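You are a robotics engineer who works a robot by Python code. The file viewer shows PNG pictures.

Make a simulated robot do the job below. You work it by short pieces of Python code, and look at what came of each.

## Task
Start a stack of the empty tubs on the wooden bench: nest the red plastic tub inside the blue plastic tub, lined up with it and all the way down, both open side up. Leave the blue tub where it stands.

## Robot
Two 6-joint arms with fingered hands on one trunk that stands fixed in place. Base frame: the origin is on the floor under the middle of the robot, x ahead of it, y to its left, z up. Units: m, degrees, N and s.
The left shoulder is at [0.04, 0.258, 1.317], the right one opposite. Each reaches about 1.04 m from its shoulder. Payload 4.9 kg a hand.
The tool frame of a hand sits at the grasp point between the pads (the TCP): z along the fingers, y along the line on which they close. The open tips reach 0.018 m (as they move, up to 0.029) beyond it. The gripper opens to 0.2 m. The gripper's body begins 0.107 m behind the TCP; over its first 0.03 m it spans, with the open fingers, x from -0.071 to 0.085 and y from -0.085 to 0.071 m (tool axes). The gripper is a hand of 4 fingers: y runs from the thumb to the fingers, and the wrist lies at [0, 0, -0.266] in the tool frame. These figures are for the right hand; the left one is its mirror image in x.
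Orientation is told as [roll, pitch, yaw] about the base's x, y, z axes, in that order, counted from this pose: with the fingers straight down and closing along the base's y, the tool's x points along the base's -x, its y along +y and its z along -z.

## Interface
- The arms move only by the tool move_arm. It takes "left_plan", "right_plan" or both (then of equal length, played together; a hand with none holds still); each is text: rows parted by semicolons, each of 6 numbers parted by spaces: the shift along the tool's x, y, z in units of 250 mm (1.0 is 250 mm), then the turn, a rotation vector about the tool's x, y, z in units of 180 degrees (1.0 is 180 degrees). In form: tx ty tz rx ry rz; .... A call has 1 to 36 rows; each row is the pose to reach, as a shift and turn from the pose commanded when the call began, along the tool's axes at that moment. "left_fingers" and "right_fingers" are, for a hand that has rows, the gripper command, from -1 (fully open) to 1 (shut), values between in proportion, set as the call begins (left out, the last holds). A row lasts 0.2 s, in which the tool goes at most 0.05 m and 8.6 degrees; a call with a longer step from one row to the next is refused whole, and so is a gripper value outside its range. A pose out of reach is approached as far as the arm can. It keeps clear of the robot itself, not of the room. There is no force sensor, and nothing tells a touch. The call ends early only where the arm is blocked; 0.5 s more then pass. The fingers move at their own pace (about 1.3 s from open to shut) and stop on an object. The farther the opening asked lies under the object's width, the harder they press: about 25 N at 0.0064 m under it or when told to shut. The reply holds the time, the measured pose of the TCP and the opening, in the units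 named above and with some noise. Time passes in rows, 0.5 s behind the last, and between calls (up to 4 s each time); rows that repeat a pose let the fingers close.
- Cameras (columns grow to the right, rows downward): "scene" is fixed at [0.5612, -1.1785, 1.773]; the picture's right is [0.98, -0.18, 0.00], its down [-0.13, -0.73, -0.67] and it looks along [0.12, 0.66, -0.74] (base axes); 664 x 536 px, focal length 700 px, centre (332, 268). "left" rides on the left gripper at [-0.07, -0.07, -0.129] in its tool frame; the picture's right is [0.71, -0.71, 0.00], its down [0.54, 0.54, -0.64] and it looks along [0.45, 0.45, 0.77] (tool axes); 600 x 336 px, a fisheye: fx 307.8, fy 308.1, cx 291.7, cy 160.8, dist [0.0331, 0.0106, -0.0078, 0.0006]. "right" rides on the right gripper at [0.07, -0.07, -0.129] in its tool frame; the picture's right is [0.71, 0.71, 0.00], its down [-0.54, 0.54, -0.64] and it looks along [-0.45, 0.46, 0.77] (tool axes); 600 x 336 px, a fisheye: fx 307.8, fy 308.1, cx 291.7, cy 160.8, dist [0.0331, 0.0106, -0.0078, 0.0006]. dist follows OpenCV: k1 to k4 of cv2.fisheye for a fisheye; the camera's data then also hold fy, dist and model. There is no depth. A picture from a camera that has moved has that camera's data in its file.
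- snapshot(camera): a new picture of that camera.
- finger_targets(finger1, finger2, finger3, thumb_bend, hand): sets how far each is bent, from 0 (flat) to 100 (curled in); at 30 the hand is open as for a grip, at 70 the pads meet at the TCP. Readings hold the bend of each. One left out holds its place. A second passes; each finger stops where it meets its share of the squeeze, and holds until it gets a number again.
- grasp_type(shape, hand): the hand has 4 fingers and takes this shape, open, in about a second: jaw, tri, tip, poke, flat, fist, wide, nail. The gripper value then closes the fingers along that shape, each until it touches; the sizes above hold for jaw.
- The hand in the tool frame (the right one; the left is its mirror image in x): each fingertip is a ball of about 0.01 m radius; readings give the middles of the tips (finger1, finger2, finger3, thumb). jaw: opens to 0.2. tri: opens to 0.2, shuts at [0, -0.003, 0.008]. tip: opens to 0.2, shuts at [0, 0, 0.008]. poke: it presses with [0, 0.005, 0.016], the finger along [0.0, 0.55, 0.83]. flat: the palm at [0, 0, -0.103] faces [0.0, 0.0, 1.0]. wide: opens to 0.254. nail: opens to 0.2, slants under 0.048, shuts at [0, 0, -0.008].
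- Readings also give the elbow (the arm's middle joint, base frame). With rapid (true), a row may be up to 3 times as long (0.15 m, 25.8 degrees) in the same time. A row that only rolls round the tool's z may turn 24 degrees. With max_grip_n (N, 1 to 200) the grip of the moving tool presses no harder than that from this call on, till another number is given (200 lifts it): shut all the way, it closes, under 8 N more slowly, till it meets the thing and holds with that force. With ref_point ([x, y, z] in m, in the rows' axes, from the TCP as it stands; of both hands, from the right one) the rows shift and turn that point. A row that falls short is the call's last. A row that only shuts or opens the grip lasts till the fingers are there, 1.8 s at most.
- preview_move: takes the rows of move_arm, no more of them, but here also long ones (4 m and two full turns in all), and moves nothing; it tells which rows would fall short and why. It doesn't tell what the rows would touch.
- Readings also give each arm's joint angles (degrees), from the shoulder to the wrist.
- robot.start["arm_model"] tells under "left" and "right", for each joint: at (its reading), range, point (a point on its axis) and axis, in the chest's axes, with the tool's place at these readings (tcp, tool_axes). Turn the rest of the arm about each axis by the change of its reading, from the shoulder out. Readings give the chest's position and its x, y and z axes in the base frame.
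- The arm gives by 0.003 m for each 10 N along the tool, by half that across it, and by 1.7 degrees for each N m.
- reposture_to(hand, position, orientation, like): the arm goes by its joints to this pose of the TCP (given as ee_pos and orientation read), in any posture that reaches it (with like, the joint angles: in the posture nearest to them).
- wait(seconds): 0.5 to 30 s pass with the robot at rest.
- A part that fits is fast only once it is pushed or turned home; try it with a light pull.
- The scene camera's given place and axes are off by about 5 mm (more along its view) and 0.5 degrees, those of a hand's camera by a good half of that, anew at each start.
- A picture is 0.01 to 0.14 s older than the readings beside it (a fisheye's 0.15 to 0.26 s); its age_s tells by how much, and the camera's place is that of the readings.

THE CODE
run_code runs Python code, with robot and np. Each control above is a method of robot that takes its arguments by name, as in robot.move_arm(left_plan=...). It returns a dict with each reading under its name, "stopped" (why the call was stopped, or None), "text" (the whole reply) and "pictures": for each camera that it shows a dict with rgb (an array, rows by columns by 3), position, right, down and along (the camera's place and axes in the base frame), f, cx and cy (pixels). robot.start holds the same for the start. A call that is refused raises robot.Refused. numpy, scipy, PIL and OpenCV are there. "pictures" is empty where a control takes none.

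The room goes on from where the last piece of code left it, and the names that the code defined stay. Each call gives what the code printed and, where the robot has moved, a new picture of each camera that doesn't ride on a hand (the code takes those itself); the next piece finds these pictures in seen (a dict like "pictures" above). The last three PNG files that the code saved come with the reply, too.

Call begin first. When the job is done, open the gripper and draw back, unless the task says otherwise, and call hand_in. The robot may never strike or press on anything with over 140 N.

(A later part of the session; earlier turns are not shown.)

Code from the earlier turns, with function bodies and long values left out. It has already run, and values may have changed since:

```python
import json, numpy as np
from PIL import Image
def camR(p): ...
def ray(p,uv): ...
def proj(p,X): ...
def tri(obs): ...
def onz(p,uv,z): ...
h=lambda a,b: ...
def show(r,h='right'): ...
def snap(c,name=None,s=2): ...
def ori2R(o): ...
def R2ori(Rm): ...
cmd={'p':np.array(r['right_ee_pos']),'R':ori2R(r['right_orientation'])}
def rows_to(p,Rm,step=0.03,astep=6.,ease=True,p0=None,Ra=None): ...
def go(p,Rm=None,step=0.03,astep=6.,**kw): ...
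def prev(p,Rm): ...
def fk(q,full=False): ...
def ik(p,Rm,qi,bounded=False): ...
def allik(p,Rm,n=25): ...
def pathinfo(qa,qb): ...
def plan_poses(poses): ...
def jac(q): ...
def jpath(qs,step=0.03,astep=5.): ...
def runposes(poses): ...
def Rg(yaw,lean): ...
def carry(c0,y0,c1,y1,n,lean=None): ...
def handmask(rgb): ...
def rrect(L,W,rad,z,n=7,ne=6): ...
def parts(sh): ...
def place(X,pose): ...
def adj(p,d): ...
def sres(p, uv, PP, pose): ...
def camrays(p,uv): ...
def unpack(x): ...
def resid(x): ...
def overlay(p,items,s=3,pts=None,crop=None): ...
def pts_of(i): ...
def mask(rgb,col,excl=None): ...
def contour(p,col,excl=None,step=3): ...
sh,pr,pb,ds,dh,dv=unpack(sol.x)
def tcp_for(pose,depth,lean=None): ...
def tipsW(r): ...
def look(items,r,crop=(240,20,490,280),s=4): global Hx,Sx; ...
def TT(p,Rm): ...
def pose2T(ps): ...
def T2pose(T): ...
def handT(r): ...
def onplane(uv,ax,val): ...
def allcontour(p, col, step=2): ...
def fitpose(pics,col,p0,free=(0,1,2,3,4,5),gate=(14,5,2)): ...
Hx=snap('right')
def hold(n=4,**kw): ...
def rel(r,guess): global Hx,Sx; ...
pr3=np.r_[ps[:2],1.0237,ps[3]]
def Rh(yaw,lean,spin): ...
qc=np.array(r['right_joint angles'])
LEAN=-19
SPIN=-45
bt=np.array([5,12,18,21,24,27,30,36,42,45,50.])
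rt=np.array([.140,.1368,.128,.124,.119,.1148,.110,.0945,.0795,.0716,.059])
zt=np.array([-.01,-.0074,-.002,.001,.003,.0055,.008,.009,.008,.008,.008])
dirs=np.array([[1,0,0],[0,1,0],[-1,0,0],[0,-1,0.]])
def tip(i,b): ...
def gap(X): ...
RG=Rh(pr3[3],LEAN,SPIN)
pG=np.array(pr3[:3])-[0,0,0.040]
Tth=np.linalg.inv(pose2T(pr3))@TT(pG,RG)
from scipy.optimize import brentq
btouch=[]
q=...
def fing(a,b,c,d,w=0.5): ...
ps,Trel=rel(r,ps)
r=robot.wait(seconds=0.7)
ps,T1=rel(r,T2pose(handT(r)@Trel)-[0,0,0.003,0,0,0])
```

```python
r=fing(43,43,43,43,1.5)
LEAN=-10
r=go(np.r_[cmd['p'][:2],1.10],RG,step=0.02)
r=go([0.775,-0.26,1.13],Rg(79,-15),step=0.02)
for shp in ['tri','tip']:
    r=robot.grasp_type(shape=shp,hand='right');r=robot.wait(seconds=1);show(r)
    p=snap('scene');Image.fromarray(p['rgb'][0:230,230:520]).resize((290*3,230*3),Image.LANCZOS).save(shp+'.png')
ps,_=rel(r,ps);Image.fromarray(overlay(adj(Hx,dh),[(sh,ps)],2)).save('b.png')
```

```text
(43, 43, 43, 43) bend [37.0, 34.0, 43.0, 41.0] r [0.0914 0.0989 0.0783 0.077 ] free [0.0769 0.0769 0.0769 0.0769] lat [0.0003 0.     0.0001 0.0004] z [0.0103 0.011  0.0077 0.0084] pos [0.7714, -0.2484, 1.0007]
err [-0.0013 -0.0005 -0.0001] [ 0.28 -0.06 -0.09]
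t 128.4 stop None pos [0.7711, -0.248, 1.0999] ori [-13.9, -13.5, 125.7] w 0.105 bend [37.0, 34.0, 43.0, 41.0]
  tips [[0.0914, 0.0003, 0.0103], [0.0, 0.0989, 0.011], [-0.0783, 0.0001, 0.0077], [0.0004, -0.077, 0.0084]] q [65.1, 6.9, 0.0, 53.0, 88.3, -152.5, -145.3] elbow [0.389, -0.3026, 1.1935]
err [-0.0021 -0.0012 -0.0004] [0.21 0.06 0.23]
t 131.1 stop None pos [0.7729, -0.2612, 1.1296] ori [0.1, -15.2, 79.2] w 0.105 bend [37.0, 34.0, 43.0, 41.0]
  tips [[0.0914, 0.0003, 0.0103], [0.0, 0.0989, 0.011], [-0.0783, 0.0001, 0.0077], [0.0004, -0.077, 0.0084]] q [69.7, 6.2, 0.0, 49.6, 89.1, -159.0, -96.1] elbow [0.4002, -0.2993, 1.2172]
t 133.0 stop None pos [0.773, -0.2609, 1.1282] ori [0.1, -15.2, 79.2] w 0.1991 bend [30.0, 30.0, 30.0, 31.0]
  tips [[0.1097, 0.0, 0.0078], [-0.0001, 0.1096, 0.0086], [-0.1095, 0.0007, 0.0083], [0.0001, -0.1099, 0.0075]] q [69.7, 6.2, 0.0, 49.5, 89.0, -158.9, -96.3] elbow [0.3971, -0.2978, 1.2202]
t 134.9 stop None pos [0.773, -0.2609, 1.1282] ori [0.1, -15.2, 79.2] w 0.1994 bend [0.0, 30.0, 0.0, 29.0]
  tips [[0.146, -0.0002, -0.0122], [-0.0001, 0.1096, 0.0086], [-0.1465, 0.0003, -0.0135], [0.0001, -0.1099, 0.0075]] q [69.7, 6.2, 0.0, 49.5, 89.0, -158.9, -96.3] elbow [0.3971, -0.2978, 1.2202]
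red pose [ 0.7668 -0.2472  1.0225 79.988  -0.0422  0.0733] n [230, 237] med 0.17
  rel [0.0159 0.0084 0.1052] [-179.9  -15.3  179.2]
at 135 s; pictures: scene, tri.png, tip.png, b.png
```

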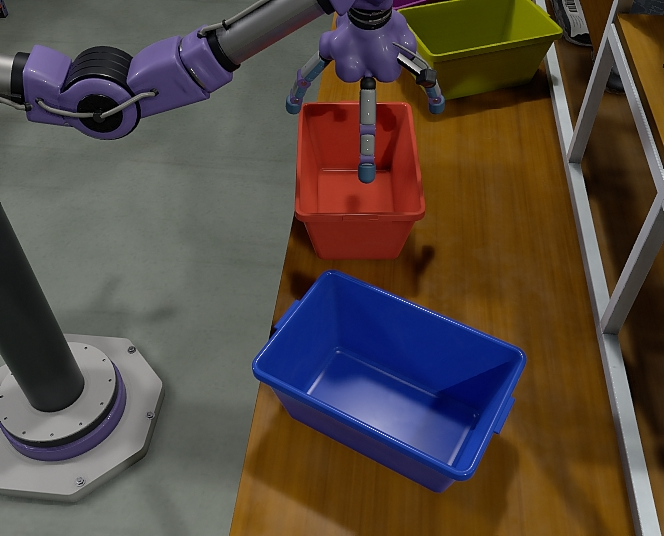

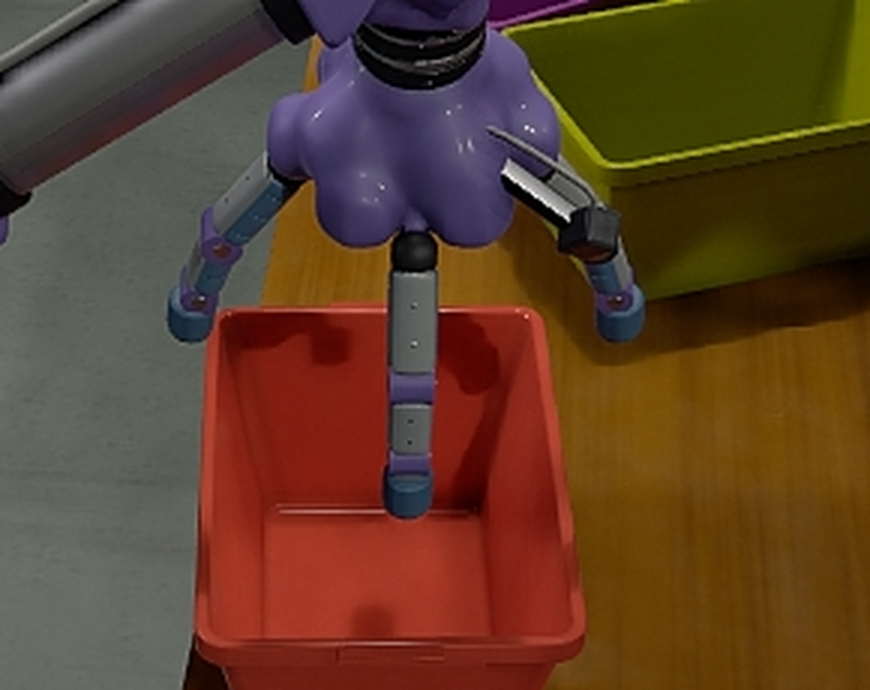

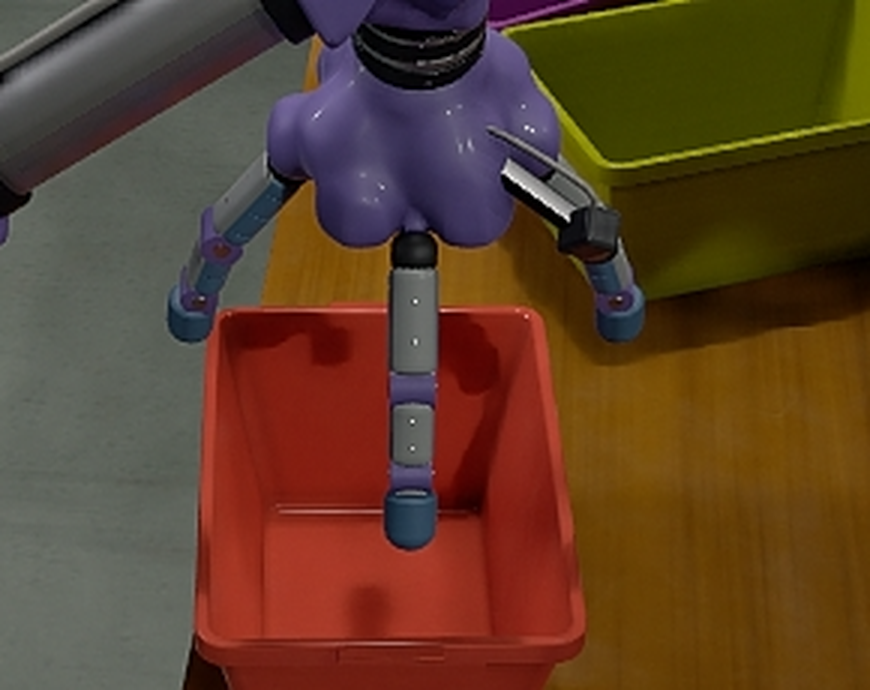

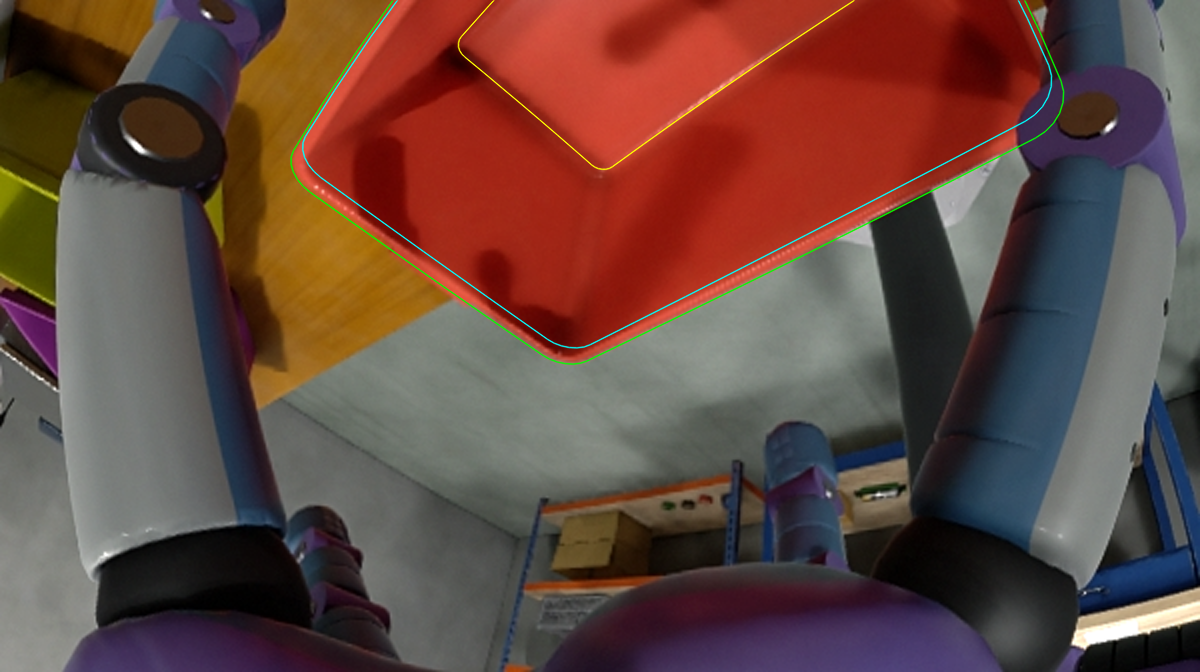

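```python
pr4=np.r_[ps[:2],1.0235,ps[3]]
r=robot.finger_targets(finger2=20,thumb_bend=20,hand='right');show(r)
r=robot.wait(seconds=1);show(r)
r=hold(1,right_fingers=-0.8)
r=hold(3)
r=robot.finger_targets(finger2=20,thumb_bend=20,hand='right');r=robot.wait(seconds=1.5);show(r)
LEAN=-22
u=np.array([np.cos(np.radians(pr4[3])),np.sin(np.radians(pr4[3])),0]);OFF=0.026
pG,RG=tcp_for(pr4,0.008);pG=pG+OFF*u
ub=np.array([np.cos(np.radians(pb[3])),np.sin(np.radians(pb[3])),0]);pB=tcp_for(pb,0.008)[0]+OFF*ub
q=np.array(r['right_joint angles'])
for c,yw in [(pG,pr4[3])]+[(np.r_[pG[:2]*(1-s)+s*pB[:2],1.185],pr4[3]+(pb[3]-pr4[3])*s) for s in(0,.1,.17,.25,.33,.66,1)]+[(pB+[0,0,0.015],pb[3])]:
    q,e=ik(c,Rg(yw,LEAN),q);print('   ',q.round(0),round(e,4))
X=(np.linalg.inv(pose2T(pr4))@TT(pG,RG))@np.array([0.146,0,-0.0125,1]);print(X,'wall',0.142+0.25*X[2])
```

```text
t 135.7 stop None pos [0.773, -0.2609, 1.1282] ori [0.1, -15.2, 79.2] w 0.1774 bend [0.0, 20.0, 0.0, 19.0]
  tips [[0.146, -0.0002, -0.0122], [-0.0003, 0.1248, 0.0014], [-0.1465, 0.0003, -0.0135], [-0.0001, -0.125, -0.0003]] q [69.7, 6.2, 0.0, 49.5, 89.0, -158.9, -96.3] elbow [0.3971, -0.2978, 1.2202]
t 136.7 stop None pos [0.773, -0.2609, 1.1282] ori [0.1, -15.2, 79.2] w 0.1775 bend [0.0, 20.0, 0.0, 19.0]
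  tips [[0.146, -0.0002, -0.0122], [-0.0003, 0.1248, 0.0014], [-0.1465, 0.0003, -0.0135], [-0.0001, -0.125, -0.0003]] q [69.7, 6.2, 0.0, 49.5, 89.0, -158.9, -96.3] elbow [0.3971, -0.2978, 1.2202]
t 138.2 stop None pos [0.773, -0.2609, 1.1282] ori [0.1, -15.2, 79.2] w 0.1763 bend [0.0, 35.0, 0.0, 35.0]
  tips [[0.1442, -0.0004, -0.0109], [0.0002, 0.0986, 0.0093], [-0.145, -0.0001, -0.0126], [0.0003, -0.0989, 0.0078]] q [69.7, 6.2, 0.0, 49.5, 89.0, -158.9, -96.3] elbow [0.3971, -0.2978, 1.2202]
t 139.0 stop None pos [0.773, -0.2609, 1.1282] ori [0.1, -15.2, 79.2] w 0.1786 bend [0.0, 34.0, 0.0, 35.0]
  tips [[0.146, 0.0007, -0.0124], [-0.0004, 0.0993, 0.0079], [-0.1462, 0.0002, -0.012], [-0.0001, -0.1001, 0.008]] q [69.7, 6.2, 0.0, 49.5, 89.0, -158.9, -96.3] elbow [0.3971, -0.2978, 1.2202]
t 141.7 stop None pos [0.773, -0.2609, 1.1282] ori [0.1, -15.2, 79.2] w 0.1776 bend [0.0, 20.0, 0.0, 20.0]
  tips [[0.146, 0.0007, -0.0124], [0.0001, 0.1243, 0.0001], [-0.1462, 0.0002, -0.012], [0.0003, -0.1255, 0.0]] q [69.7, 6.2, 0.0, 49.5, 89.0, -158.9, -96.3] elbow [0.3971, -0.2978, 1.2202]
    [  58.    6.    0.   53.   79. -138. -113.] 0.0
    [  73.    6.    0.   50.  104. -167.  -84.] 0.0
    [  69.   10.    0.   58.  105. -166.  -74.] 0.0
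    [  67.   13.    0.   61.  104. -164.  -70.] 0.0
    [  65.   16.    0.   65.  100. -160.  -66.] 0.0
    [  64.   19.    0.   67.   97. -156.  -62.] 0.0
    [  62.   29.    0.   68.   79. -142.  -46.] 0.0
    [  71.   33.    0.   49.   51. -126.  -32.] 0.0
    [  55.   34.    0.   52.   49. -110.  -37.] 0.0
[-0.1159  0.     -0.0465  1.    ] wall 0.13038328870404892
at 142 s; pictures: scene
```

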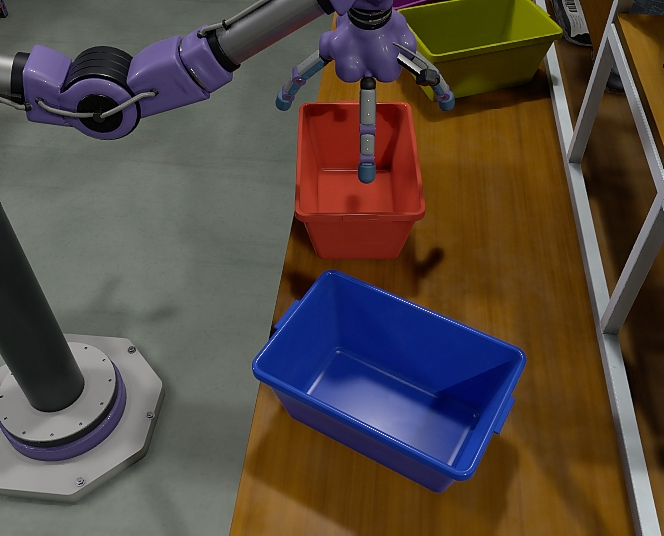

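```python
OFF=0.025;pG,RG=tcp_for(pr4,0.008);pG=pG+OFF*u+[0.001,0.0005,0]
r=go(pG+[0,0,0.075],RG,step=0.02)
r=go(pG,RG,step=0.012);print(tipsW(r))
ps,T0=rel(r,pr4)
r=hold(8,right_fingers=1.0,max_grip_n=200);print(tipsW(r))
r=hold(5)
ps,Trel=rel(r,ps)
r=go(cmd['p']+[0,0,0.009],RG,step=0.002);r=hold(2)
ps,T1=rel(r,ps+[0,0,0.005,0,0,0])
look([(sh,ps)],r)
```

```text
err [-0.0011 -0.0008 -0.0013] [-0.13 -0.17  0.04]
t 142.9 stop None pos [0.7707, -0.2248, 1.0938] ori [-0.2, -21.9, 80.1] w 0.1776 bend [0.0, 20.0, 0.0, 20.0]
  tips [[0.146, 0.0007, -0.0124], [0.0001, 0.1243, 0.0001], [-0.1462, 0.0002, -0.012], [0.0003, -0.1255, 0.0]] q [63.9, 5.9, 0.0, 53.9, 88.8, -150.1, -101.6] elbow [0.3875, -0.2923, 1.1832]
err [-0.0007  0.0007 -0.001 ] [-0.02 -0.09  0.17]
t 144.9 stop None pos [0.7711, -0.2233, 1.0191] ori [-0.1, -22.0, 80.2] w 0.1776 bend [0.0, 20.0, 0.0, 20.0]
  tips [[0.146, 0.0007, -0.0124], [0.0001, 0.1243, 0.0001], [-0.1462, 0.0002, -0.012], [0.0003, -0.1255, 0.0]] q [58.1, 5.8, 0.0, 53.5, 78.7, -137.8, -113.7] elbow [0.3713, -0.2977, 1.151]
[[ 0.7466 -0.3611  0.9759]
 [ 0.6486 -0.2021  1.0188]
 [ 0.7932 -0.0941  1.085 ]
 [ 0.8947 -0.245   1.0192]]
red pose [ 0.7674 -0.2468  1.02   79.8325 -0.0742  0.1304] n [250, 153] med 0.25
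  rel [ 0.0217 -0.0003 -0.0097] [ 179.9  -22.1 -179.6]
t 147.3 stop None pos [0.7704, -0.2237, 1.0202] ori [-0.3, -22.0, 80.2] w 0.1946 bend [26.0, 30.0, 26.0, 29.0]
  tips [[0.1164, -0.0002, 0.0059], [0.0001, 0.1099, 0.0065], [-0.116, 0.0003, 0.0058], [-0.0001, -0.1094, 0.009]] q [57.9, 5.8, 0.0, 54.0, 78.7, -137.8, -113.6] elbow [0.3699, -0.2959, 1.1478]
[[ 0.7526 -0.3279  0.9711]
 [ 0.6626 -0.2025  1.0136]
 [ 0.7888 -0.1155  1.0583]
 [ 0.8788 -0.2391  1.0124]]
t 148.4 stop None pos [0.7705, -0.2237, 1.0202] ori [-0.4, -22.1, 80.2] w 0.1946 bend [26.0, 30.0, 26.0, 28.0]
  tips [[0.1164, -0.0002, 0.0059], [0.0001, 0.1099, 0.0065], [-0.116, 0.0003, 0.0058], [-0.0001, -0.1094, 0.009]] q [57.9, 5.8, 0.0, 54.0, 78.7, -137.8, -113.6] elbow [0.3699, -0.2959, 1.1478]
red pose [ 0.7652 -0.2458  1.0235 80.4788  0.2309  0.2309] n [209, 151] med 0.16
  rel [ 0.0198  0.0014 -0.0116] [-179.2  -22.3  179.5]
err [-0.0012 -0.0003 -0.0012] [ 0.08 -0.11  0.17]
t 150.1 stop None pos [0.7706, -0.2243, 1.0279] ori [-0.1, -22.1, 80.2] w 0.1934 bend [26.0, 30.0, 26.0, 31.0]
  tips [[0.1164, -0.0002, 0.0059], [0.0, 0.109, 0.0073], [-0.116, 0.0003, 0.0058], [0.0005, -0.1081, 0.0079]] q [58.6, 5.8, 0.0, 53.9, 80.0, -139.3, -112.2] elbow [0.3748, -0.2972, 1.1484]
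t 150.8 stop None pos [0.7707, -0.2244, 1.0278] ori [-0.1, -22.1, 80.2] w 0.1935 bend [26.0, 31.0, 26.0, 31.0]
  tips [[0.1164, -0.0002, 0.0059], [-0.0019, 0.1087, 0.0064], [-0.116, 0.0003, 0.0058], [0.0005, -0.1081, 0.0079]] q [58.6, 5.8, 0.0, 53.9, 80.0, -139.3, -112.2] elbow [0.3748, -0.2972, 1.1484]
red pose [ 0.7654 -0.2442  1.0288 80.5438  0.5213 -2.812 ] n [216, 143] med 0.20
  rel [ 0.0186  0.0019 -0.0086] [-179.2  -19.3  179.6]
at 151 s; pictures: scene, a.png, b.png
```

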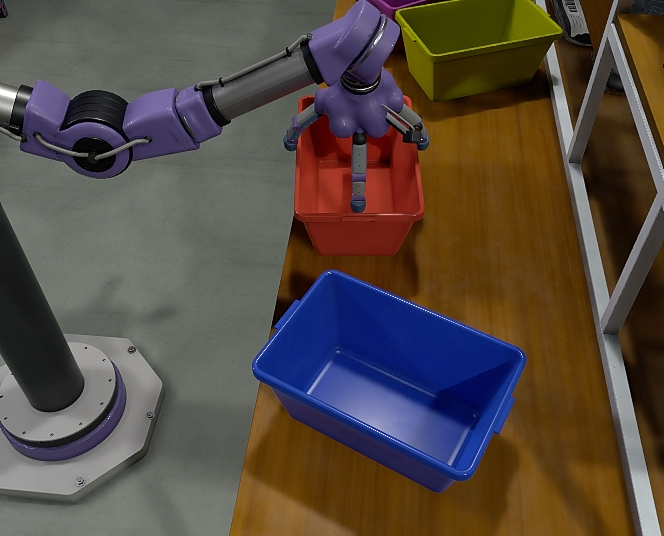

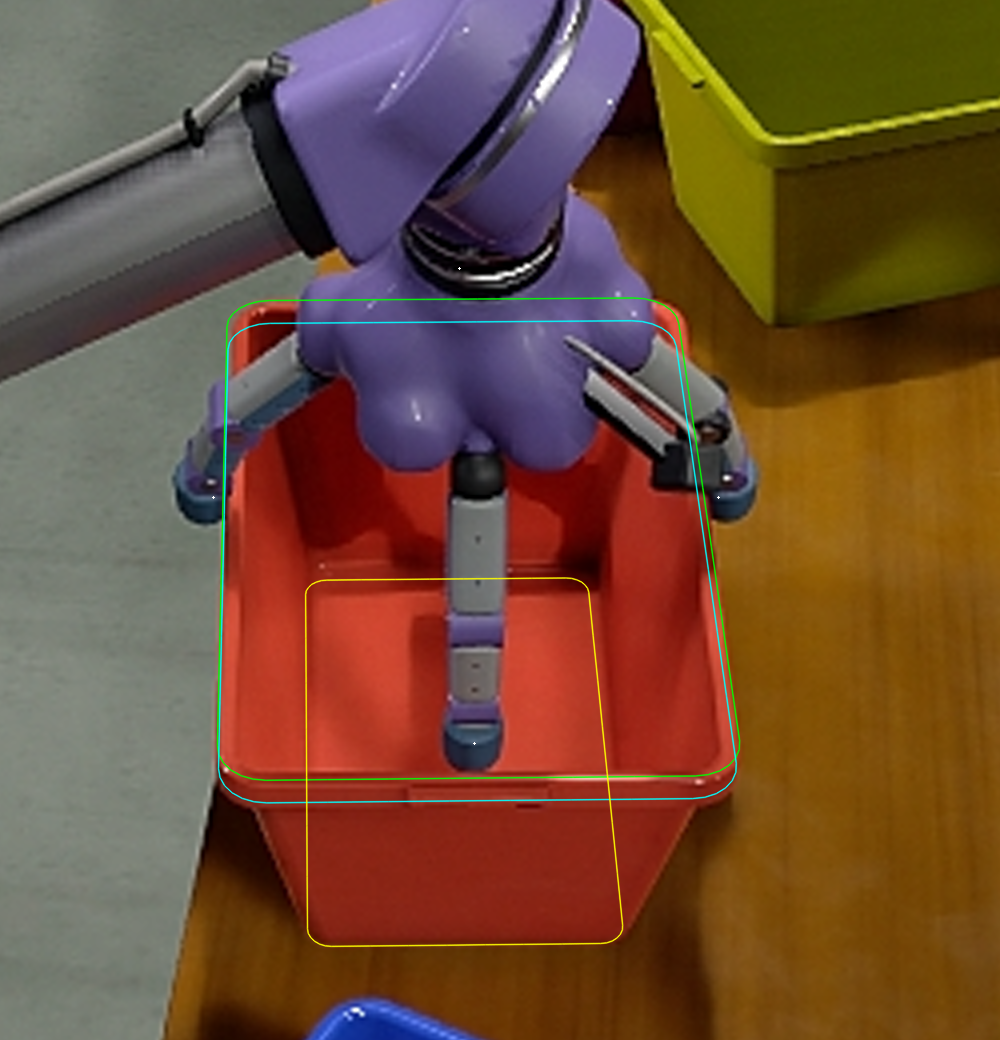

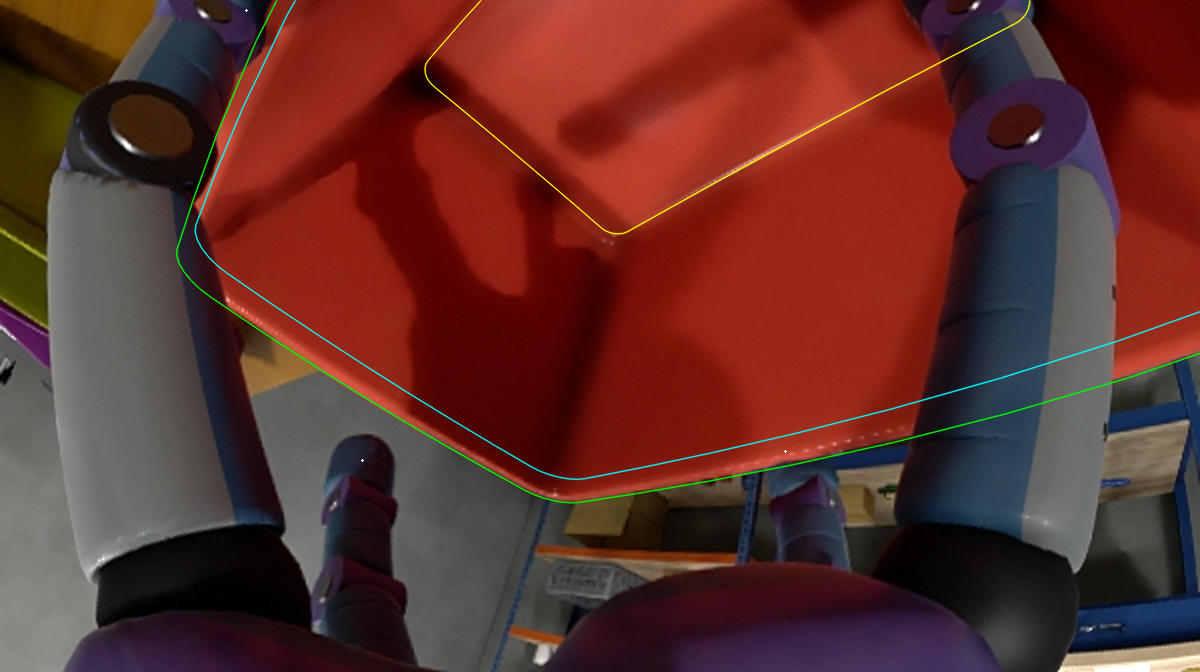

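```python
r=go(pG,RG,step=0.003)
r=robot.finger_targets(finger2=20,thumb_bend=20,hand='right');r=robot.wait(seconds=1.5);show(r)
ps,T0=rel(r,np.r_[ps[:2],1.0235,ps[3],0,0])
r=go(pG+[0,0,0.08],RG,step=0.015)
r=robot.finger_targets(finger1=28,finger2=20,finger3=28,thumb_bend=20,hand='right');r=robot.wait(seconds=1);show(r)
r=robot.move_arm(right_plan='0 0 -0.004 0 0 0',right_fingers=1.0);show(r)
r=robot.move_arm(right_plan='0 0 0.004 0 0 0');show(r)
r=hold(3)
```

```text
err [-0.0013 -0.0018 -0.0006] [ 0.07 -0.2   0.24]
t 152.3 stop None pos [0.7705, -0.2258, 1.0195] ori [-0.2, -22.1, 80.3] w 0.1935 bend [26.0, 31.0, 26.0, 31.0]
  tips [[0.1164, -0.0002, 0.0059], [0.0004, 0.1095, 0.0071], [-0.116, 0.0003, 0.0058], [0.0005, -0.1081, 0.0079]] q [58.1, 5.9, 0.0, 53.6, 78.8, -137.9, -113.6] elbow [0.3733, -0.3, 1.1514]
t 154.8 stop None pos [0.7701, -0.2248, 1.0193] ori [-0.1, -22.0, 80.2] w 0.1549 bend [26.0, 20.0, 26.0, 5.0]
  tips [[0.1164, -0.0002, 0.0059], [0.0002, 0.125, -0.0003], [-0.116, 0.0003, 0.0058], [-0.0005, -0.1255, -0.0004]] q [58.2, 5.8, 0.0, 53.4, 78.7, -137.8, -113.7] elbow [0.3733, -0.3, 1.1514]
red pose [ 0.7698 -0.2473  1.0235 80.1591  0.185   0.1758] n [237, 150] med 0.23
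  rel [ 0.019  -0.0035 -0.0122] [-179.7  -22.2 -180. ]
err [-0.0017 -0.001  -0.0005] [-0.02 -0.09  0.17]
t 156.8 stop None pos [0.7701, -0.225, 1.0996] ori [-0.1, -22.0, 80.2] w 0.1549 bend [26.0, 20.0, 26.0, 5.0]
  tips [[0.1164, -0.0002, 0.0059], [0.0002, 0.125, -0.0003], [-0.116, 0.0003, 0.0058], [-0.0005, -0.1255, -0.0004]] q [64.3, 5.9, 0.0, 54.1, 89.8, -151.2, -100.4] elbow [0.3912, -0.2947, 1.1851]
t 158.7 stop None pos [0.7702, -0.2248, 1.0995] ori [-0.1, -22.0, 80.2] w 0.1536 bend [28.0, 20.0, 28.0, 5.0]
  tips [[0.1133, -0.0007, 0.0062], [0.0002, 0.125, -0.0003], [-0.1132, -0.0006, 0.0073], [-0.0005, -0.1255, -0.0004]] q [64.3, 5.9, 0.0, 54.1, 89.8, -151.2, -100.5] elbow [0.3912, -0.2947, 1.1851]
t 159.4 stop None pos [0.7702, -0.2248, 1.0995] ori [0.0, -22.0, 80.2] w 0.192 bend [0.0, 33.0, 0.0, 29.0]
  tips [[0.1452, 0.0004, -0.0132], [0.0, 0.1026, 0.0081], [-0.1452, 0.0001, -0.0133], [0.0005, -0.1053, 0.0079]] q [64.3, 5.9, 0.0, 54.1, 89.8, -151.2, -100.5] elbow [0.3912, -0.2947, 1.1851]
t 160.1 stop None pos [0.7702, -0.2248, 1.0995] ori [-0.1, -22.0, 80.2] w 0.1776 bend [0.0, 38.0, 0.0, 31.0]
  tips [[0.1457, 0.0005, -0.0122], [0.0001, 0.0896, 0.0081], [-0.1458, 0.0008, -0.0133], [-0.0004, -0.1098, 0.0081]] q [64.3, 5.9, 0.0, 54.1, 89.8, -151.2, -100.5] elbow [0.3912, -0.2947, 1.1851]
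t 161.3 stop None pos [0.7702, -0.2248, 1.0995] ori [-0.1, -22.0, 80.2] w 0.1572 bend [0.0, 45.0, 0.0, 32.0]
  tips [[0.1457, 0.0005, -0.0122], [0.0006, 0.0734, 0.0081], [-0.1458, 0.0008, -0.0133], [-0.0004, -0.1098, 0.0081]] q [64.3, 5.9, 0.0, 54.1, 89.8, -151.2, -100.5] elbow [0.3912, -0.2947, 1.1851]
at 161 s; pictures: scene
```

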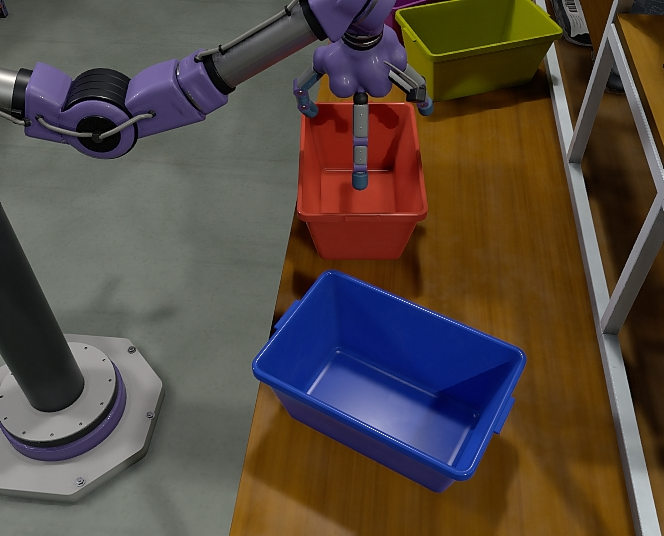

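```python
r=hold(6,right_fingers=-1.0)
r=robot.finger_targets(finger1=31,finger2=20,finger3=31,thumb_bend=20,hand='right');r=robot.wait(seconds=1.5);show(r)
ps,T0=rel(r,ps)
pr5=np.r_[ps[:2],1.0235,ps[3]]
u=np.array([np.cos(np.radians(pr5[3])),np.sin(np.radians(pr5[3])),0])
pG,RG=tcp_for(pr5,0.009);pG=pG+0.002*u+[0.001,0.0005,0]
r=go(pG+[0,0,0.075],RG,step=0.02)
r=go(pG,RG,step=0.012);print(tipsW(r))
ps,T0=rel(r,pr5)
r=robot.finger_targets(finger2=28,thumb_bend=28,hand='right');show(r)
r=robot.move_arm(right_plan='0 0 0.0004 0 0 0',right_fingers=1.0);show(r)
r=hold(3);r=hold(5);print(tipsW(r))
ps,Trel=rel(r,ps)
look([(sh,ps)],r)
```

```text
t 165.6 stop None pos [0.7702, -0.2248, 1.0995] ori [-0.1, -22.0, 80.2] w 0.1986 bend [0.0, 30.0, 0.0, 29.0]
  tips [[0.1457, 0.0005, -0.0122], [-0.0008, 0.1102, 0.0081], [-0.1458, 0.0008, -0.0133], [-0.0004, -0.1098, 0.0081]] q [64.3, 5.9, 0.0, 54.1, 89.8, -151.2, -100.5] elbow [0.3912, -0.2947, 1.1851]
t 168.3 stop None pos [0.7702, -0.2248, 1.0995] ori [-0.1, -22.0, 80.2] w 0.1496 bend [31.0, 20.0, 31.0, 21.0]
  tips [[0.1074, 0.0003, 0.0078], [-0.0004, 0.1254, 0.0008], [-0.1087, -0.0005, 0.0081], [-0.0004, -0.1252, 0.0004]] q [64.3, 5.9, 0.0, 54.1, 89.8, -151.2, -100.5] elbow [0.3912, -0.2947, 1.1851]
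red pose [ 0.7707 -0.2481  1.0238 79.6807  0.1042  0.1165] n [219, 230] med 0.14
  rel [ 0.0496 -0.0043  0.0617] [-180.   -22.1 -179.5]
err [-0.001  -0.0017 -0.0005] [-0.02 -0.09 -0.02]
t 169.1 stop None pos [0.7707, -0.2492, 1.0936] ori [-0.1, -22.0, 79.7] w 0.1499 bend [31.0, 20.0, 31.0, 21.0]
  tips [[0.1074, 0.0003, 0.0078], [-0.0004, 0.1254, 0.0008], [-0.1087, -0.0005, 0.0081], [-0.0004, -0.1252, 0.0004]] q [64.1, 8.0, 0.0, 53.3, 89.9, -150.1, -102.7] elbow [0.3861, -0.3075, 1.1865]
err [-0.001  -0.0014 -0.0007] [0.02 0.09 0.16]
t 171.2 stop None pos [0.7707, -0.2489, 1.0184] ori [0.1, -22.0, 79.8] w 0.1499 bend [31.0, 20.0, 31.0, 21.0]
  tips [[0.1074, 0.0003, 0.0078], [-0.0004, 0.1254, 0.0008], [-0.1087, -0.0005, 0.0081], [-0.0004, -0.1252, 0.0004]] q [58.4, 7.9, 0.0, 52.6, 79.8, -137.7, -114.9] elbow [0.3709, -0.3057, 1.151]
[[ 0.7533 -0.344   0.9709]
 [ 0.6474 -0.2261  1.018 ]
 [ 0.7896 -0.1468  1.0516]
 [ 0.894  -0.2705  1.018 ]]
red pose [ 0.7702 -0.2456  1.0209 80.1623  0.4445  0.3296] n [250, 133] med 0.24
  rel [-0.0038  0.0011 -0.0011] [-179.5  -22.3  179.6]
t 172.5 stop None pos [0.7707, -0.249, 1.0188] ori [0.0, -22.0, 79.8] w 0.1429 bend [31.0, 28.0, 31.0, 25.0]
  tips [[0.1074, 0.0003, 0.0078], [-0.0007, 0.1133, 0.0063], [-0.1087, -0.0005, 0.0081], [0.0004, -0.1155, 0.0049]] q [58.4, 7.9, 0.0, 52.7, 79.8, -137.7, -114.8] elbow [0.3736, -0.3071, 1.1503]
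t 173.3 stop None pos [0.771, -0.2484, 1.0193] ori [-0.3, -22.1, 80.0] w 0.1976 bend [13.0, 30.0, 11.0, 29.0]
  tips [[0.1341, -0.0001, -0.0045], [-0.0001, 0.109, 0.0081], [-0.1363, -0.0001, -0.0043], [-0.0006, -0.1096, 0.0079]] q [58.3, 8.0, 0.0, 53.0, 79.9, -137.6, -114.9] elbow [0.3741, -0.308, 1.1525]
t 174.1 stop None pos [0.7708, -0.2482, 1.0189] ori [-0.2, -22.0, 79.9] w 0.1982 bend [22.0, 30.0, 16.0, 29.0]
  tips [[0.1207, 0.0005, 0.0054], [-0.0001, 0.109, 0.0081], [-0.1304, -0.0007, 0.0002], [-0.0006, -0.1096, 0.0079]] q [58.4, 7.9, 0.0, 52.7, 79.9, -137.8, -114.9] elbow [0.3722, -0.3104, 1.1502]
t 175.2 stop None pos [0.7708, -0.2482, 1.0189] ori [-0.2, -22.0, 79.9] w 0.1982 bend [22.0, 30.0, 16.0, 29.0]
  tips [[0.1207, 0.0005, 0.0054], [-0.0001, 0.109, 0.0081], [-0.1304, -0.0007, 0.0002], [-0.0006, -0.1096, 0.0079]] q [58.4, 7.9, 0.0, 52.7, 79.9, -137.8, -114.9] elbow [0.3722, -0.3104, 1.1502]
[[ 0.7511 -0.3563  0.9687]
 [ 0.6641 -0.2259  1.0111]
 [ 0.7927 -0.1292  1.0676]
 [ 0.8793 -0.2641  1.0122]]
red pose [ 0.7692 -0.2523  1.0236 79.5896  0.0771 -0.0335] n [199, 144] med 0.17
  rel [ 0.0022  0.0008 -0.006 ] [-179.8  -22.  -179.7]
at 175 s; pictures: scene, a.png, b.png
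```

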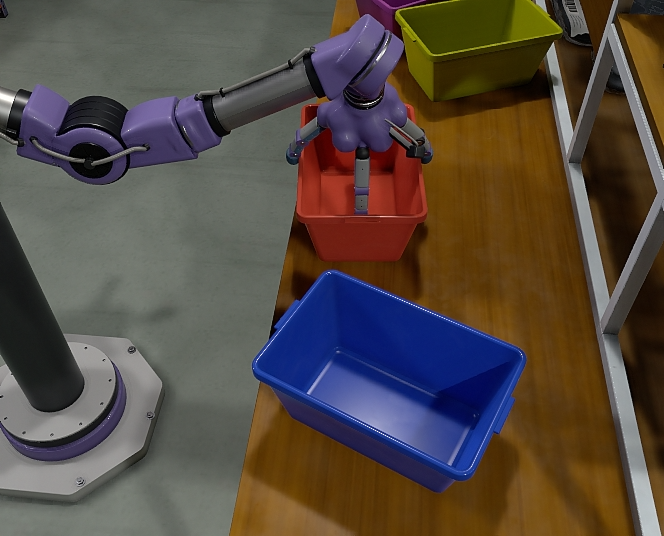

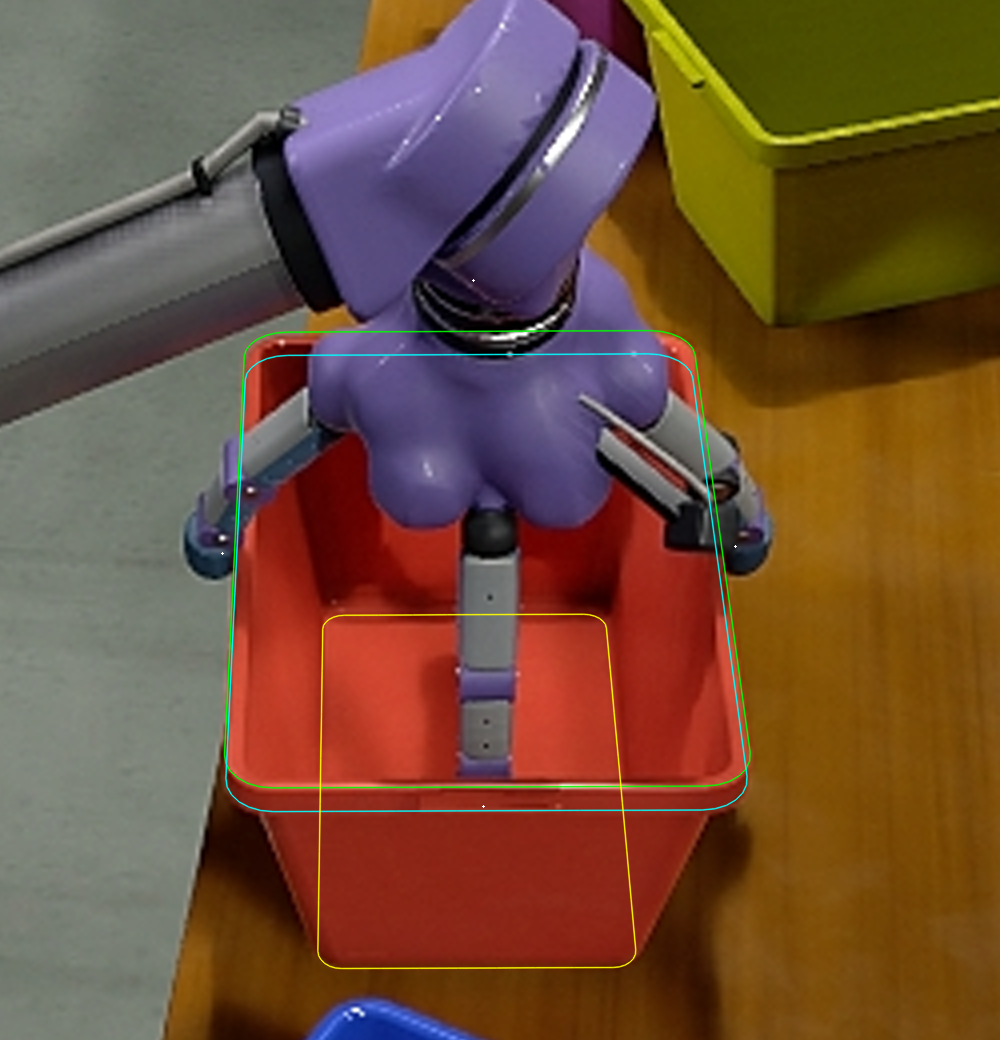

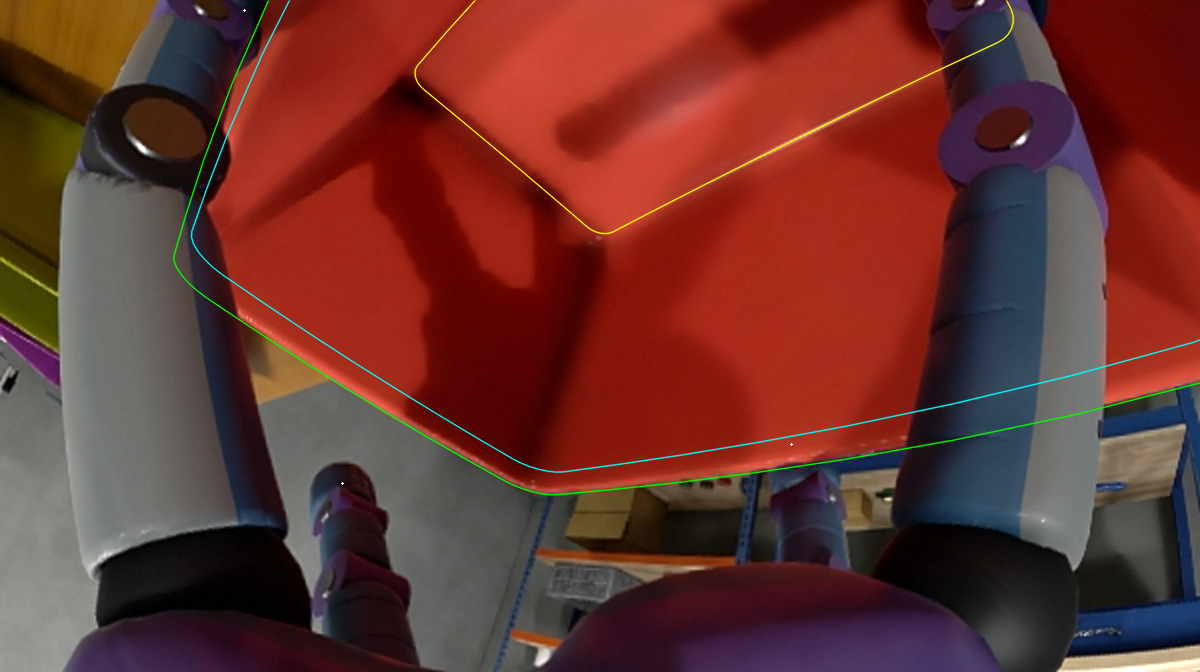

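```python
r=go(cmd['p']+[0,0,0.012],RG,step=0.003)
ps,T1=rel(r,ps+[0,0,0.01,0,0,-2])
r=go(cmd['p']+[0,0,0.012],RG,step=0.003)
ps,T1=rel(r,ps+[0,0,0.01,0,0,0])
r=robot.wait(seconds=3);show(r)
ps,T1=rel(r,ps)
look([(sh,ps)],r)
```

```text
err [-0.0018 -0.     -0.0013] [-0.02 -0.09  0.08]
t 176.9 stop None pos [0.7699, -0.2475, 1.0298] ori [-0.1, -22.0, 79.8] w 0.1982 bend [22.0, 30.0, 16.0, 29.0]
  tips [[0.1207, 0.0005, 0.0054], [-0.0001, 0.109, 0.0081], [-0.1304, -0.0007, 0.0002], [-0.0006, -0.1096, 0.0079]] q [59.0, 7.9, 0.0, 53.2, 81.3, -139.6, -112.9] elbow [0.3762, -0.3118, 1.1572]
red pose [ 0.7686 -0.2524  1.0347 79.5632  0.0208 -1.1155] n [199, 136] med 0.18
  rel [ 0.0029  0.0004 -0.0064] [-180.   -20.9 -179.8]
err [-0.0007 -0.0006  0.0001] [-0.02 -0.09  0.08]
t 178.4 stop None pos [0.771, -0.2481, 1.0432] ori [-0.1, -22.0, 79.8] w 0.198 bend [25.0, 31.0, 22.0, 29.0]
  tips [[0.1172, 0.0003, 0.0061], [0.001, 0.1074, 0.0081], [-0.1207, -0.0004, 0.0039], [0.0002, -0.1099, 0.0071]] q [59.9, 8.0, 0.0, 53.5, 83.0, -141.8, -110.9] elbow [0.3762, -0.3127, 1.1561]
red pose [ 0.7694 -0.2534  1.0471 79.5114 -0.059  -1.3819] n [196, 144] med 0.15
  rel [ 0.0036  0.0006 -0.0057] [ 179.9  -20.6 -179.7]
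t 181.4 stop None pos [0.771, -0.2482, 1.0431] ori [-0.1, -22.0, 79.8] w 0.1969 bend [26.0, 31.0, 26.0, 28.0]
  tips [[0.1154, 0.0001, 0.0071], [0.0001, 0.108, 0.0077], [-0.1162, 0.0002, 0.0058], [0.0002, -0.1099, 0.0071]] q [59.9, 8.0, 0.0, 53.5, 83.0, -141.8, -110.9] elbow [0.3762, -0.3127, 1.1561]
red pose [ 0.7694 -0.2527  1.0469 79.3346  0.1922 -1.3533] n [199, 144] med 0.15
  rel [ 0.0029  0.0008 -0.0053] [-179.9  -20.6 -179.5]
at 181 s; pictures: scene, a.png, b.png
```

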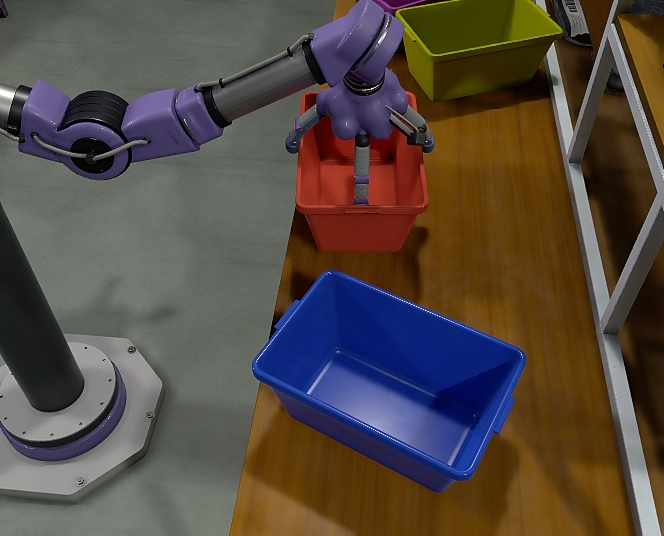

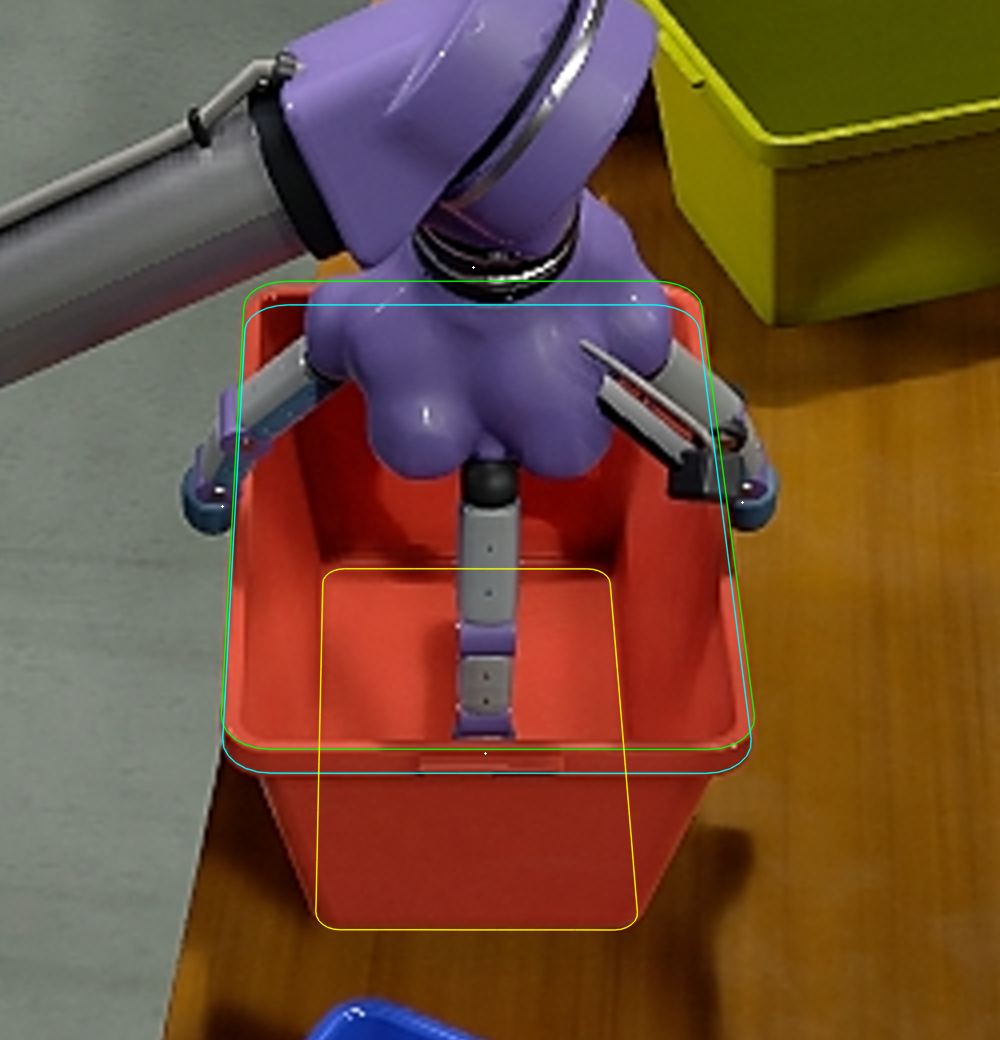

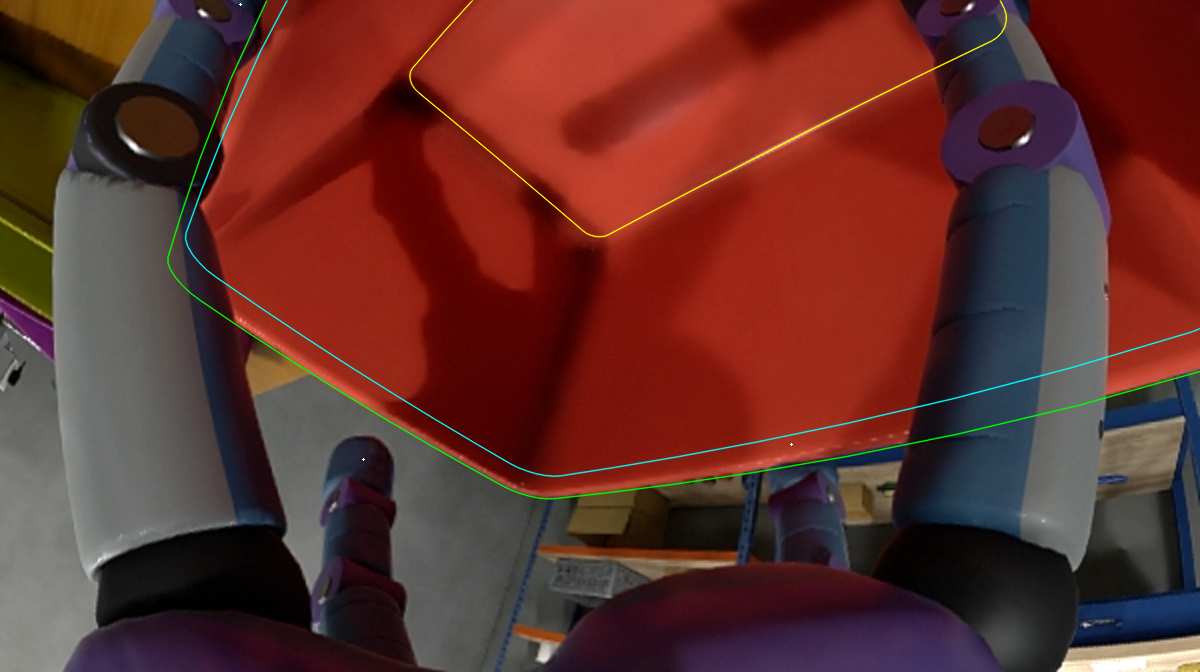

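```python
p0=cmd['p'].copy()
poses=[(p0+[0,0,z],RG) for z in [0.02,0.02,0,0,0.02,0.02,0,0]]
r=robot.move_arm(right_plan=plan_poses(poses));r=robot.wait(seconds=3);show(r)
ps,T1=rel(r,ps)
Trel=T1
def hand_for(tubpose):
    # hand pose that puts the rim centre at tubpose, hand lean kept
    Rm=Rg(tubpose[3]+0.3,LEAN);return np.array(tubpose[:3])-Rm@Trel[:3,3],Rm
ZC=1.192
q=np.array(r['right_joint angles']);c0=np.r_[ps[0]+0.012,ps[1],ZC];c1=np.r_[pb[:2],ZC]
for s in np.linspace(0,1,11):
    tp=np.r_[c0+(c1-c0)*s,ps[3]+(pb[3]-ps[3])*s];q,e=ik(*hand_for(tp),q);print(tp,q.round(0),round(e,4))
```

```text
t 186.4 stop None pos [0.7706, -0.247, 1.0418] ori [-0.2, -22.0, 79.8] w 0.1968 bend [26.0, 31.0, 26.0, 28.0]
  tips [[0.1154, 0.0001, 0.0071], [0.0001, 0.108, 0.0077], [-0.1162, 0.0002, 0.0058], [0.0002, -0.1099, 0.0071]] q [60.0, 7.9, 0.0, 53.2, 82.8, -141.5, -111.2] elbow [0.3768, -0.3091, 1.1602]
red pose [ 0.7699 -0.2518  1.0458 79.5668  0.3228 -1.1767] n [201, 137] med 0.17
  rel [ 0.003  -0.0002 -0.0055] [-179.6  -20.8 -179.8]
[ 0.7819 -0.2518  1.192  79.5668] [  76.    7.    0.   44.   96. -158.  -95.] 0.0
[ 0.7757 -0.2936  1.192  67.5485] [  72.   11.    0.   53.   99. -160.  -83.] 0.0
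[ 0.7695 -0.3354  1.192  55.5302] [  69.   15.    0.   59.   98. -158.  -74.] 0.0
[ 0.7633 -0.3771  1.192  43.512 ] [  66.   19.    0.   63.   96. -155.  -67.] 0.0
[ 0.7571 -0.4189  1.192  31.4937] [  64.   22.    0.   67.   92. -152.  -61.] 0.0
[ 0.7508 -0.4606  1.192  19.4754] [  63.   25.    0.   68.   88. -148.  -55.] 0.0
[ 0.7446 -0.5024  1.192   7.4571] [  62.   28.    0.   69.   84. -145.  -49.] 0.0
[ 0.7384 -0.5441  1.192  -4.5612] [  62.   30.    0.   68.   78. -142.  -43.] 0.0
[  0.7322  -0.5859   1.192  -16.5794] [  62.   32.    0.   66.   72. -139.  -37.] 0.0
[  0.726   -0.6277   1.192  -28.5977] [  64.   33.    0.   62.   66. -136.  -32.] 0.0
[  0.7198  -0.6694   1.192  -40.616 ] [  67.   34.    0.   56.   58. -132.  -27.] 0.0
at 186 s; pictures: scene
```

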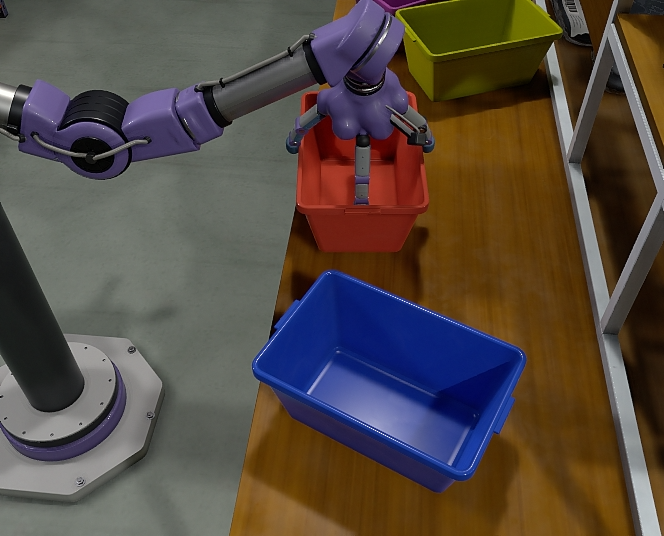

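```python
y0=ps[3];y1=pb[3]
def tubpath(s0,s1,n):
    t=np.arange(1,n+1)/n;k=0.2*t+0.8*(3*t**2-2*t**3)
    return [hand_for(np.r_[c0+(c1-c0)*s,y0+(y1-y0)*s]) for s in s0+(s1-s0)*k]
def runp(poses):
    pl=plan_poses(poses);t=robot.preview_move(right_plan=pl)['text']
    assert 'every row' in t,t
    r=robot.move_arm(right_plan=pl);show(r)
    e=np.array(r['right_ee_pos'])-poses[-1][0];print('err',e,[l for l in r['text'].split('\n') if 'row' in l])
    assert np.linalg.norm(e)<0.01 and not r['stopped']
    cmd['p'],cmd['R']=poses[-1];return r
r=go(*hand_for(np.r_[c0,y0]),step=0.012)
ps,T1=rel(r,T2pose(handT(r)@Trel))
assert abs(T1[2,3]-Trel[2,3])<0.003
r=runp(tubpath(0,0.5,26))
r=robot.wait(seconds=0.5)
ps,T1=rel(r,T2pose(handT(r)@Trel))
look([(sh,ps),(sh,pb)],r,crop=(230,20,560,510),s=2)
```

```text
err [-0.0006 -0.0011 -0.0008] [-0.03 -0.18 -0.14]
t 190.1 stop None pos [0.782, -0.2481, 1.1872] ori [-0.2, -22.0, 79.8] w 0.1968 bend [26.0, 31.0, 26.0, 28.0]
  tips [[0.1154, 0.0001, 0.0071], [0.0001, 0.108, 0.0077], [-0.1162, 0.0002, 0.0058], [0.0002, -0.1099, 0.0071]] q [75.9, 7.5, 0.0, 44.8, 96.7, -159.1, -94.1] elbow [0.4069, -0.306, 1.2569]
red pose [ 0.7802 -0.2521  1.1915 79.7428  0.1877 -1.3366] n [208, 152] med 0.22
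  rel [ 0.0024  0.001  -0.0056] [-179.6  -20.7  180. ]
t 195.6 stop None pos [0.755, -0.4596, 1.1874] ori [0.3, -22.2, 20.0] w 0.1968 bend [26.0, 31.0, 26.0, 28.0]
  tips [[0.1154, 0.0001, 0.0071], [0.0005, 0.1082, 0.0081], [-0.1162, 0.0002, 0.0058], [0.0002, -0.1099, 0.0071]] q [62.3, 25.6, 0.0, 68.4, 88.6, -147.9, -55.2] elbow [0.3536, -0.4216, 1.1895]
err [-0.0004 -0.0008 -0.0006] []
red pose [ 0.7486 -0.4639  1.1907 19.6659  0.4116 -1.6867] n [192, 160] med 0.25
  rel [ 0.0058 -0.0019 -0.0059] [ 180.   -20.5 -179.6]
at 196 s; pictures: scene, a.png, b.png
```

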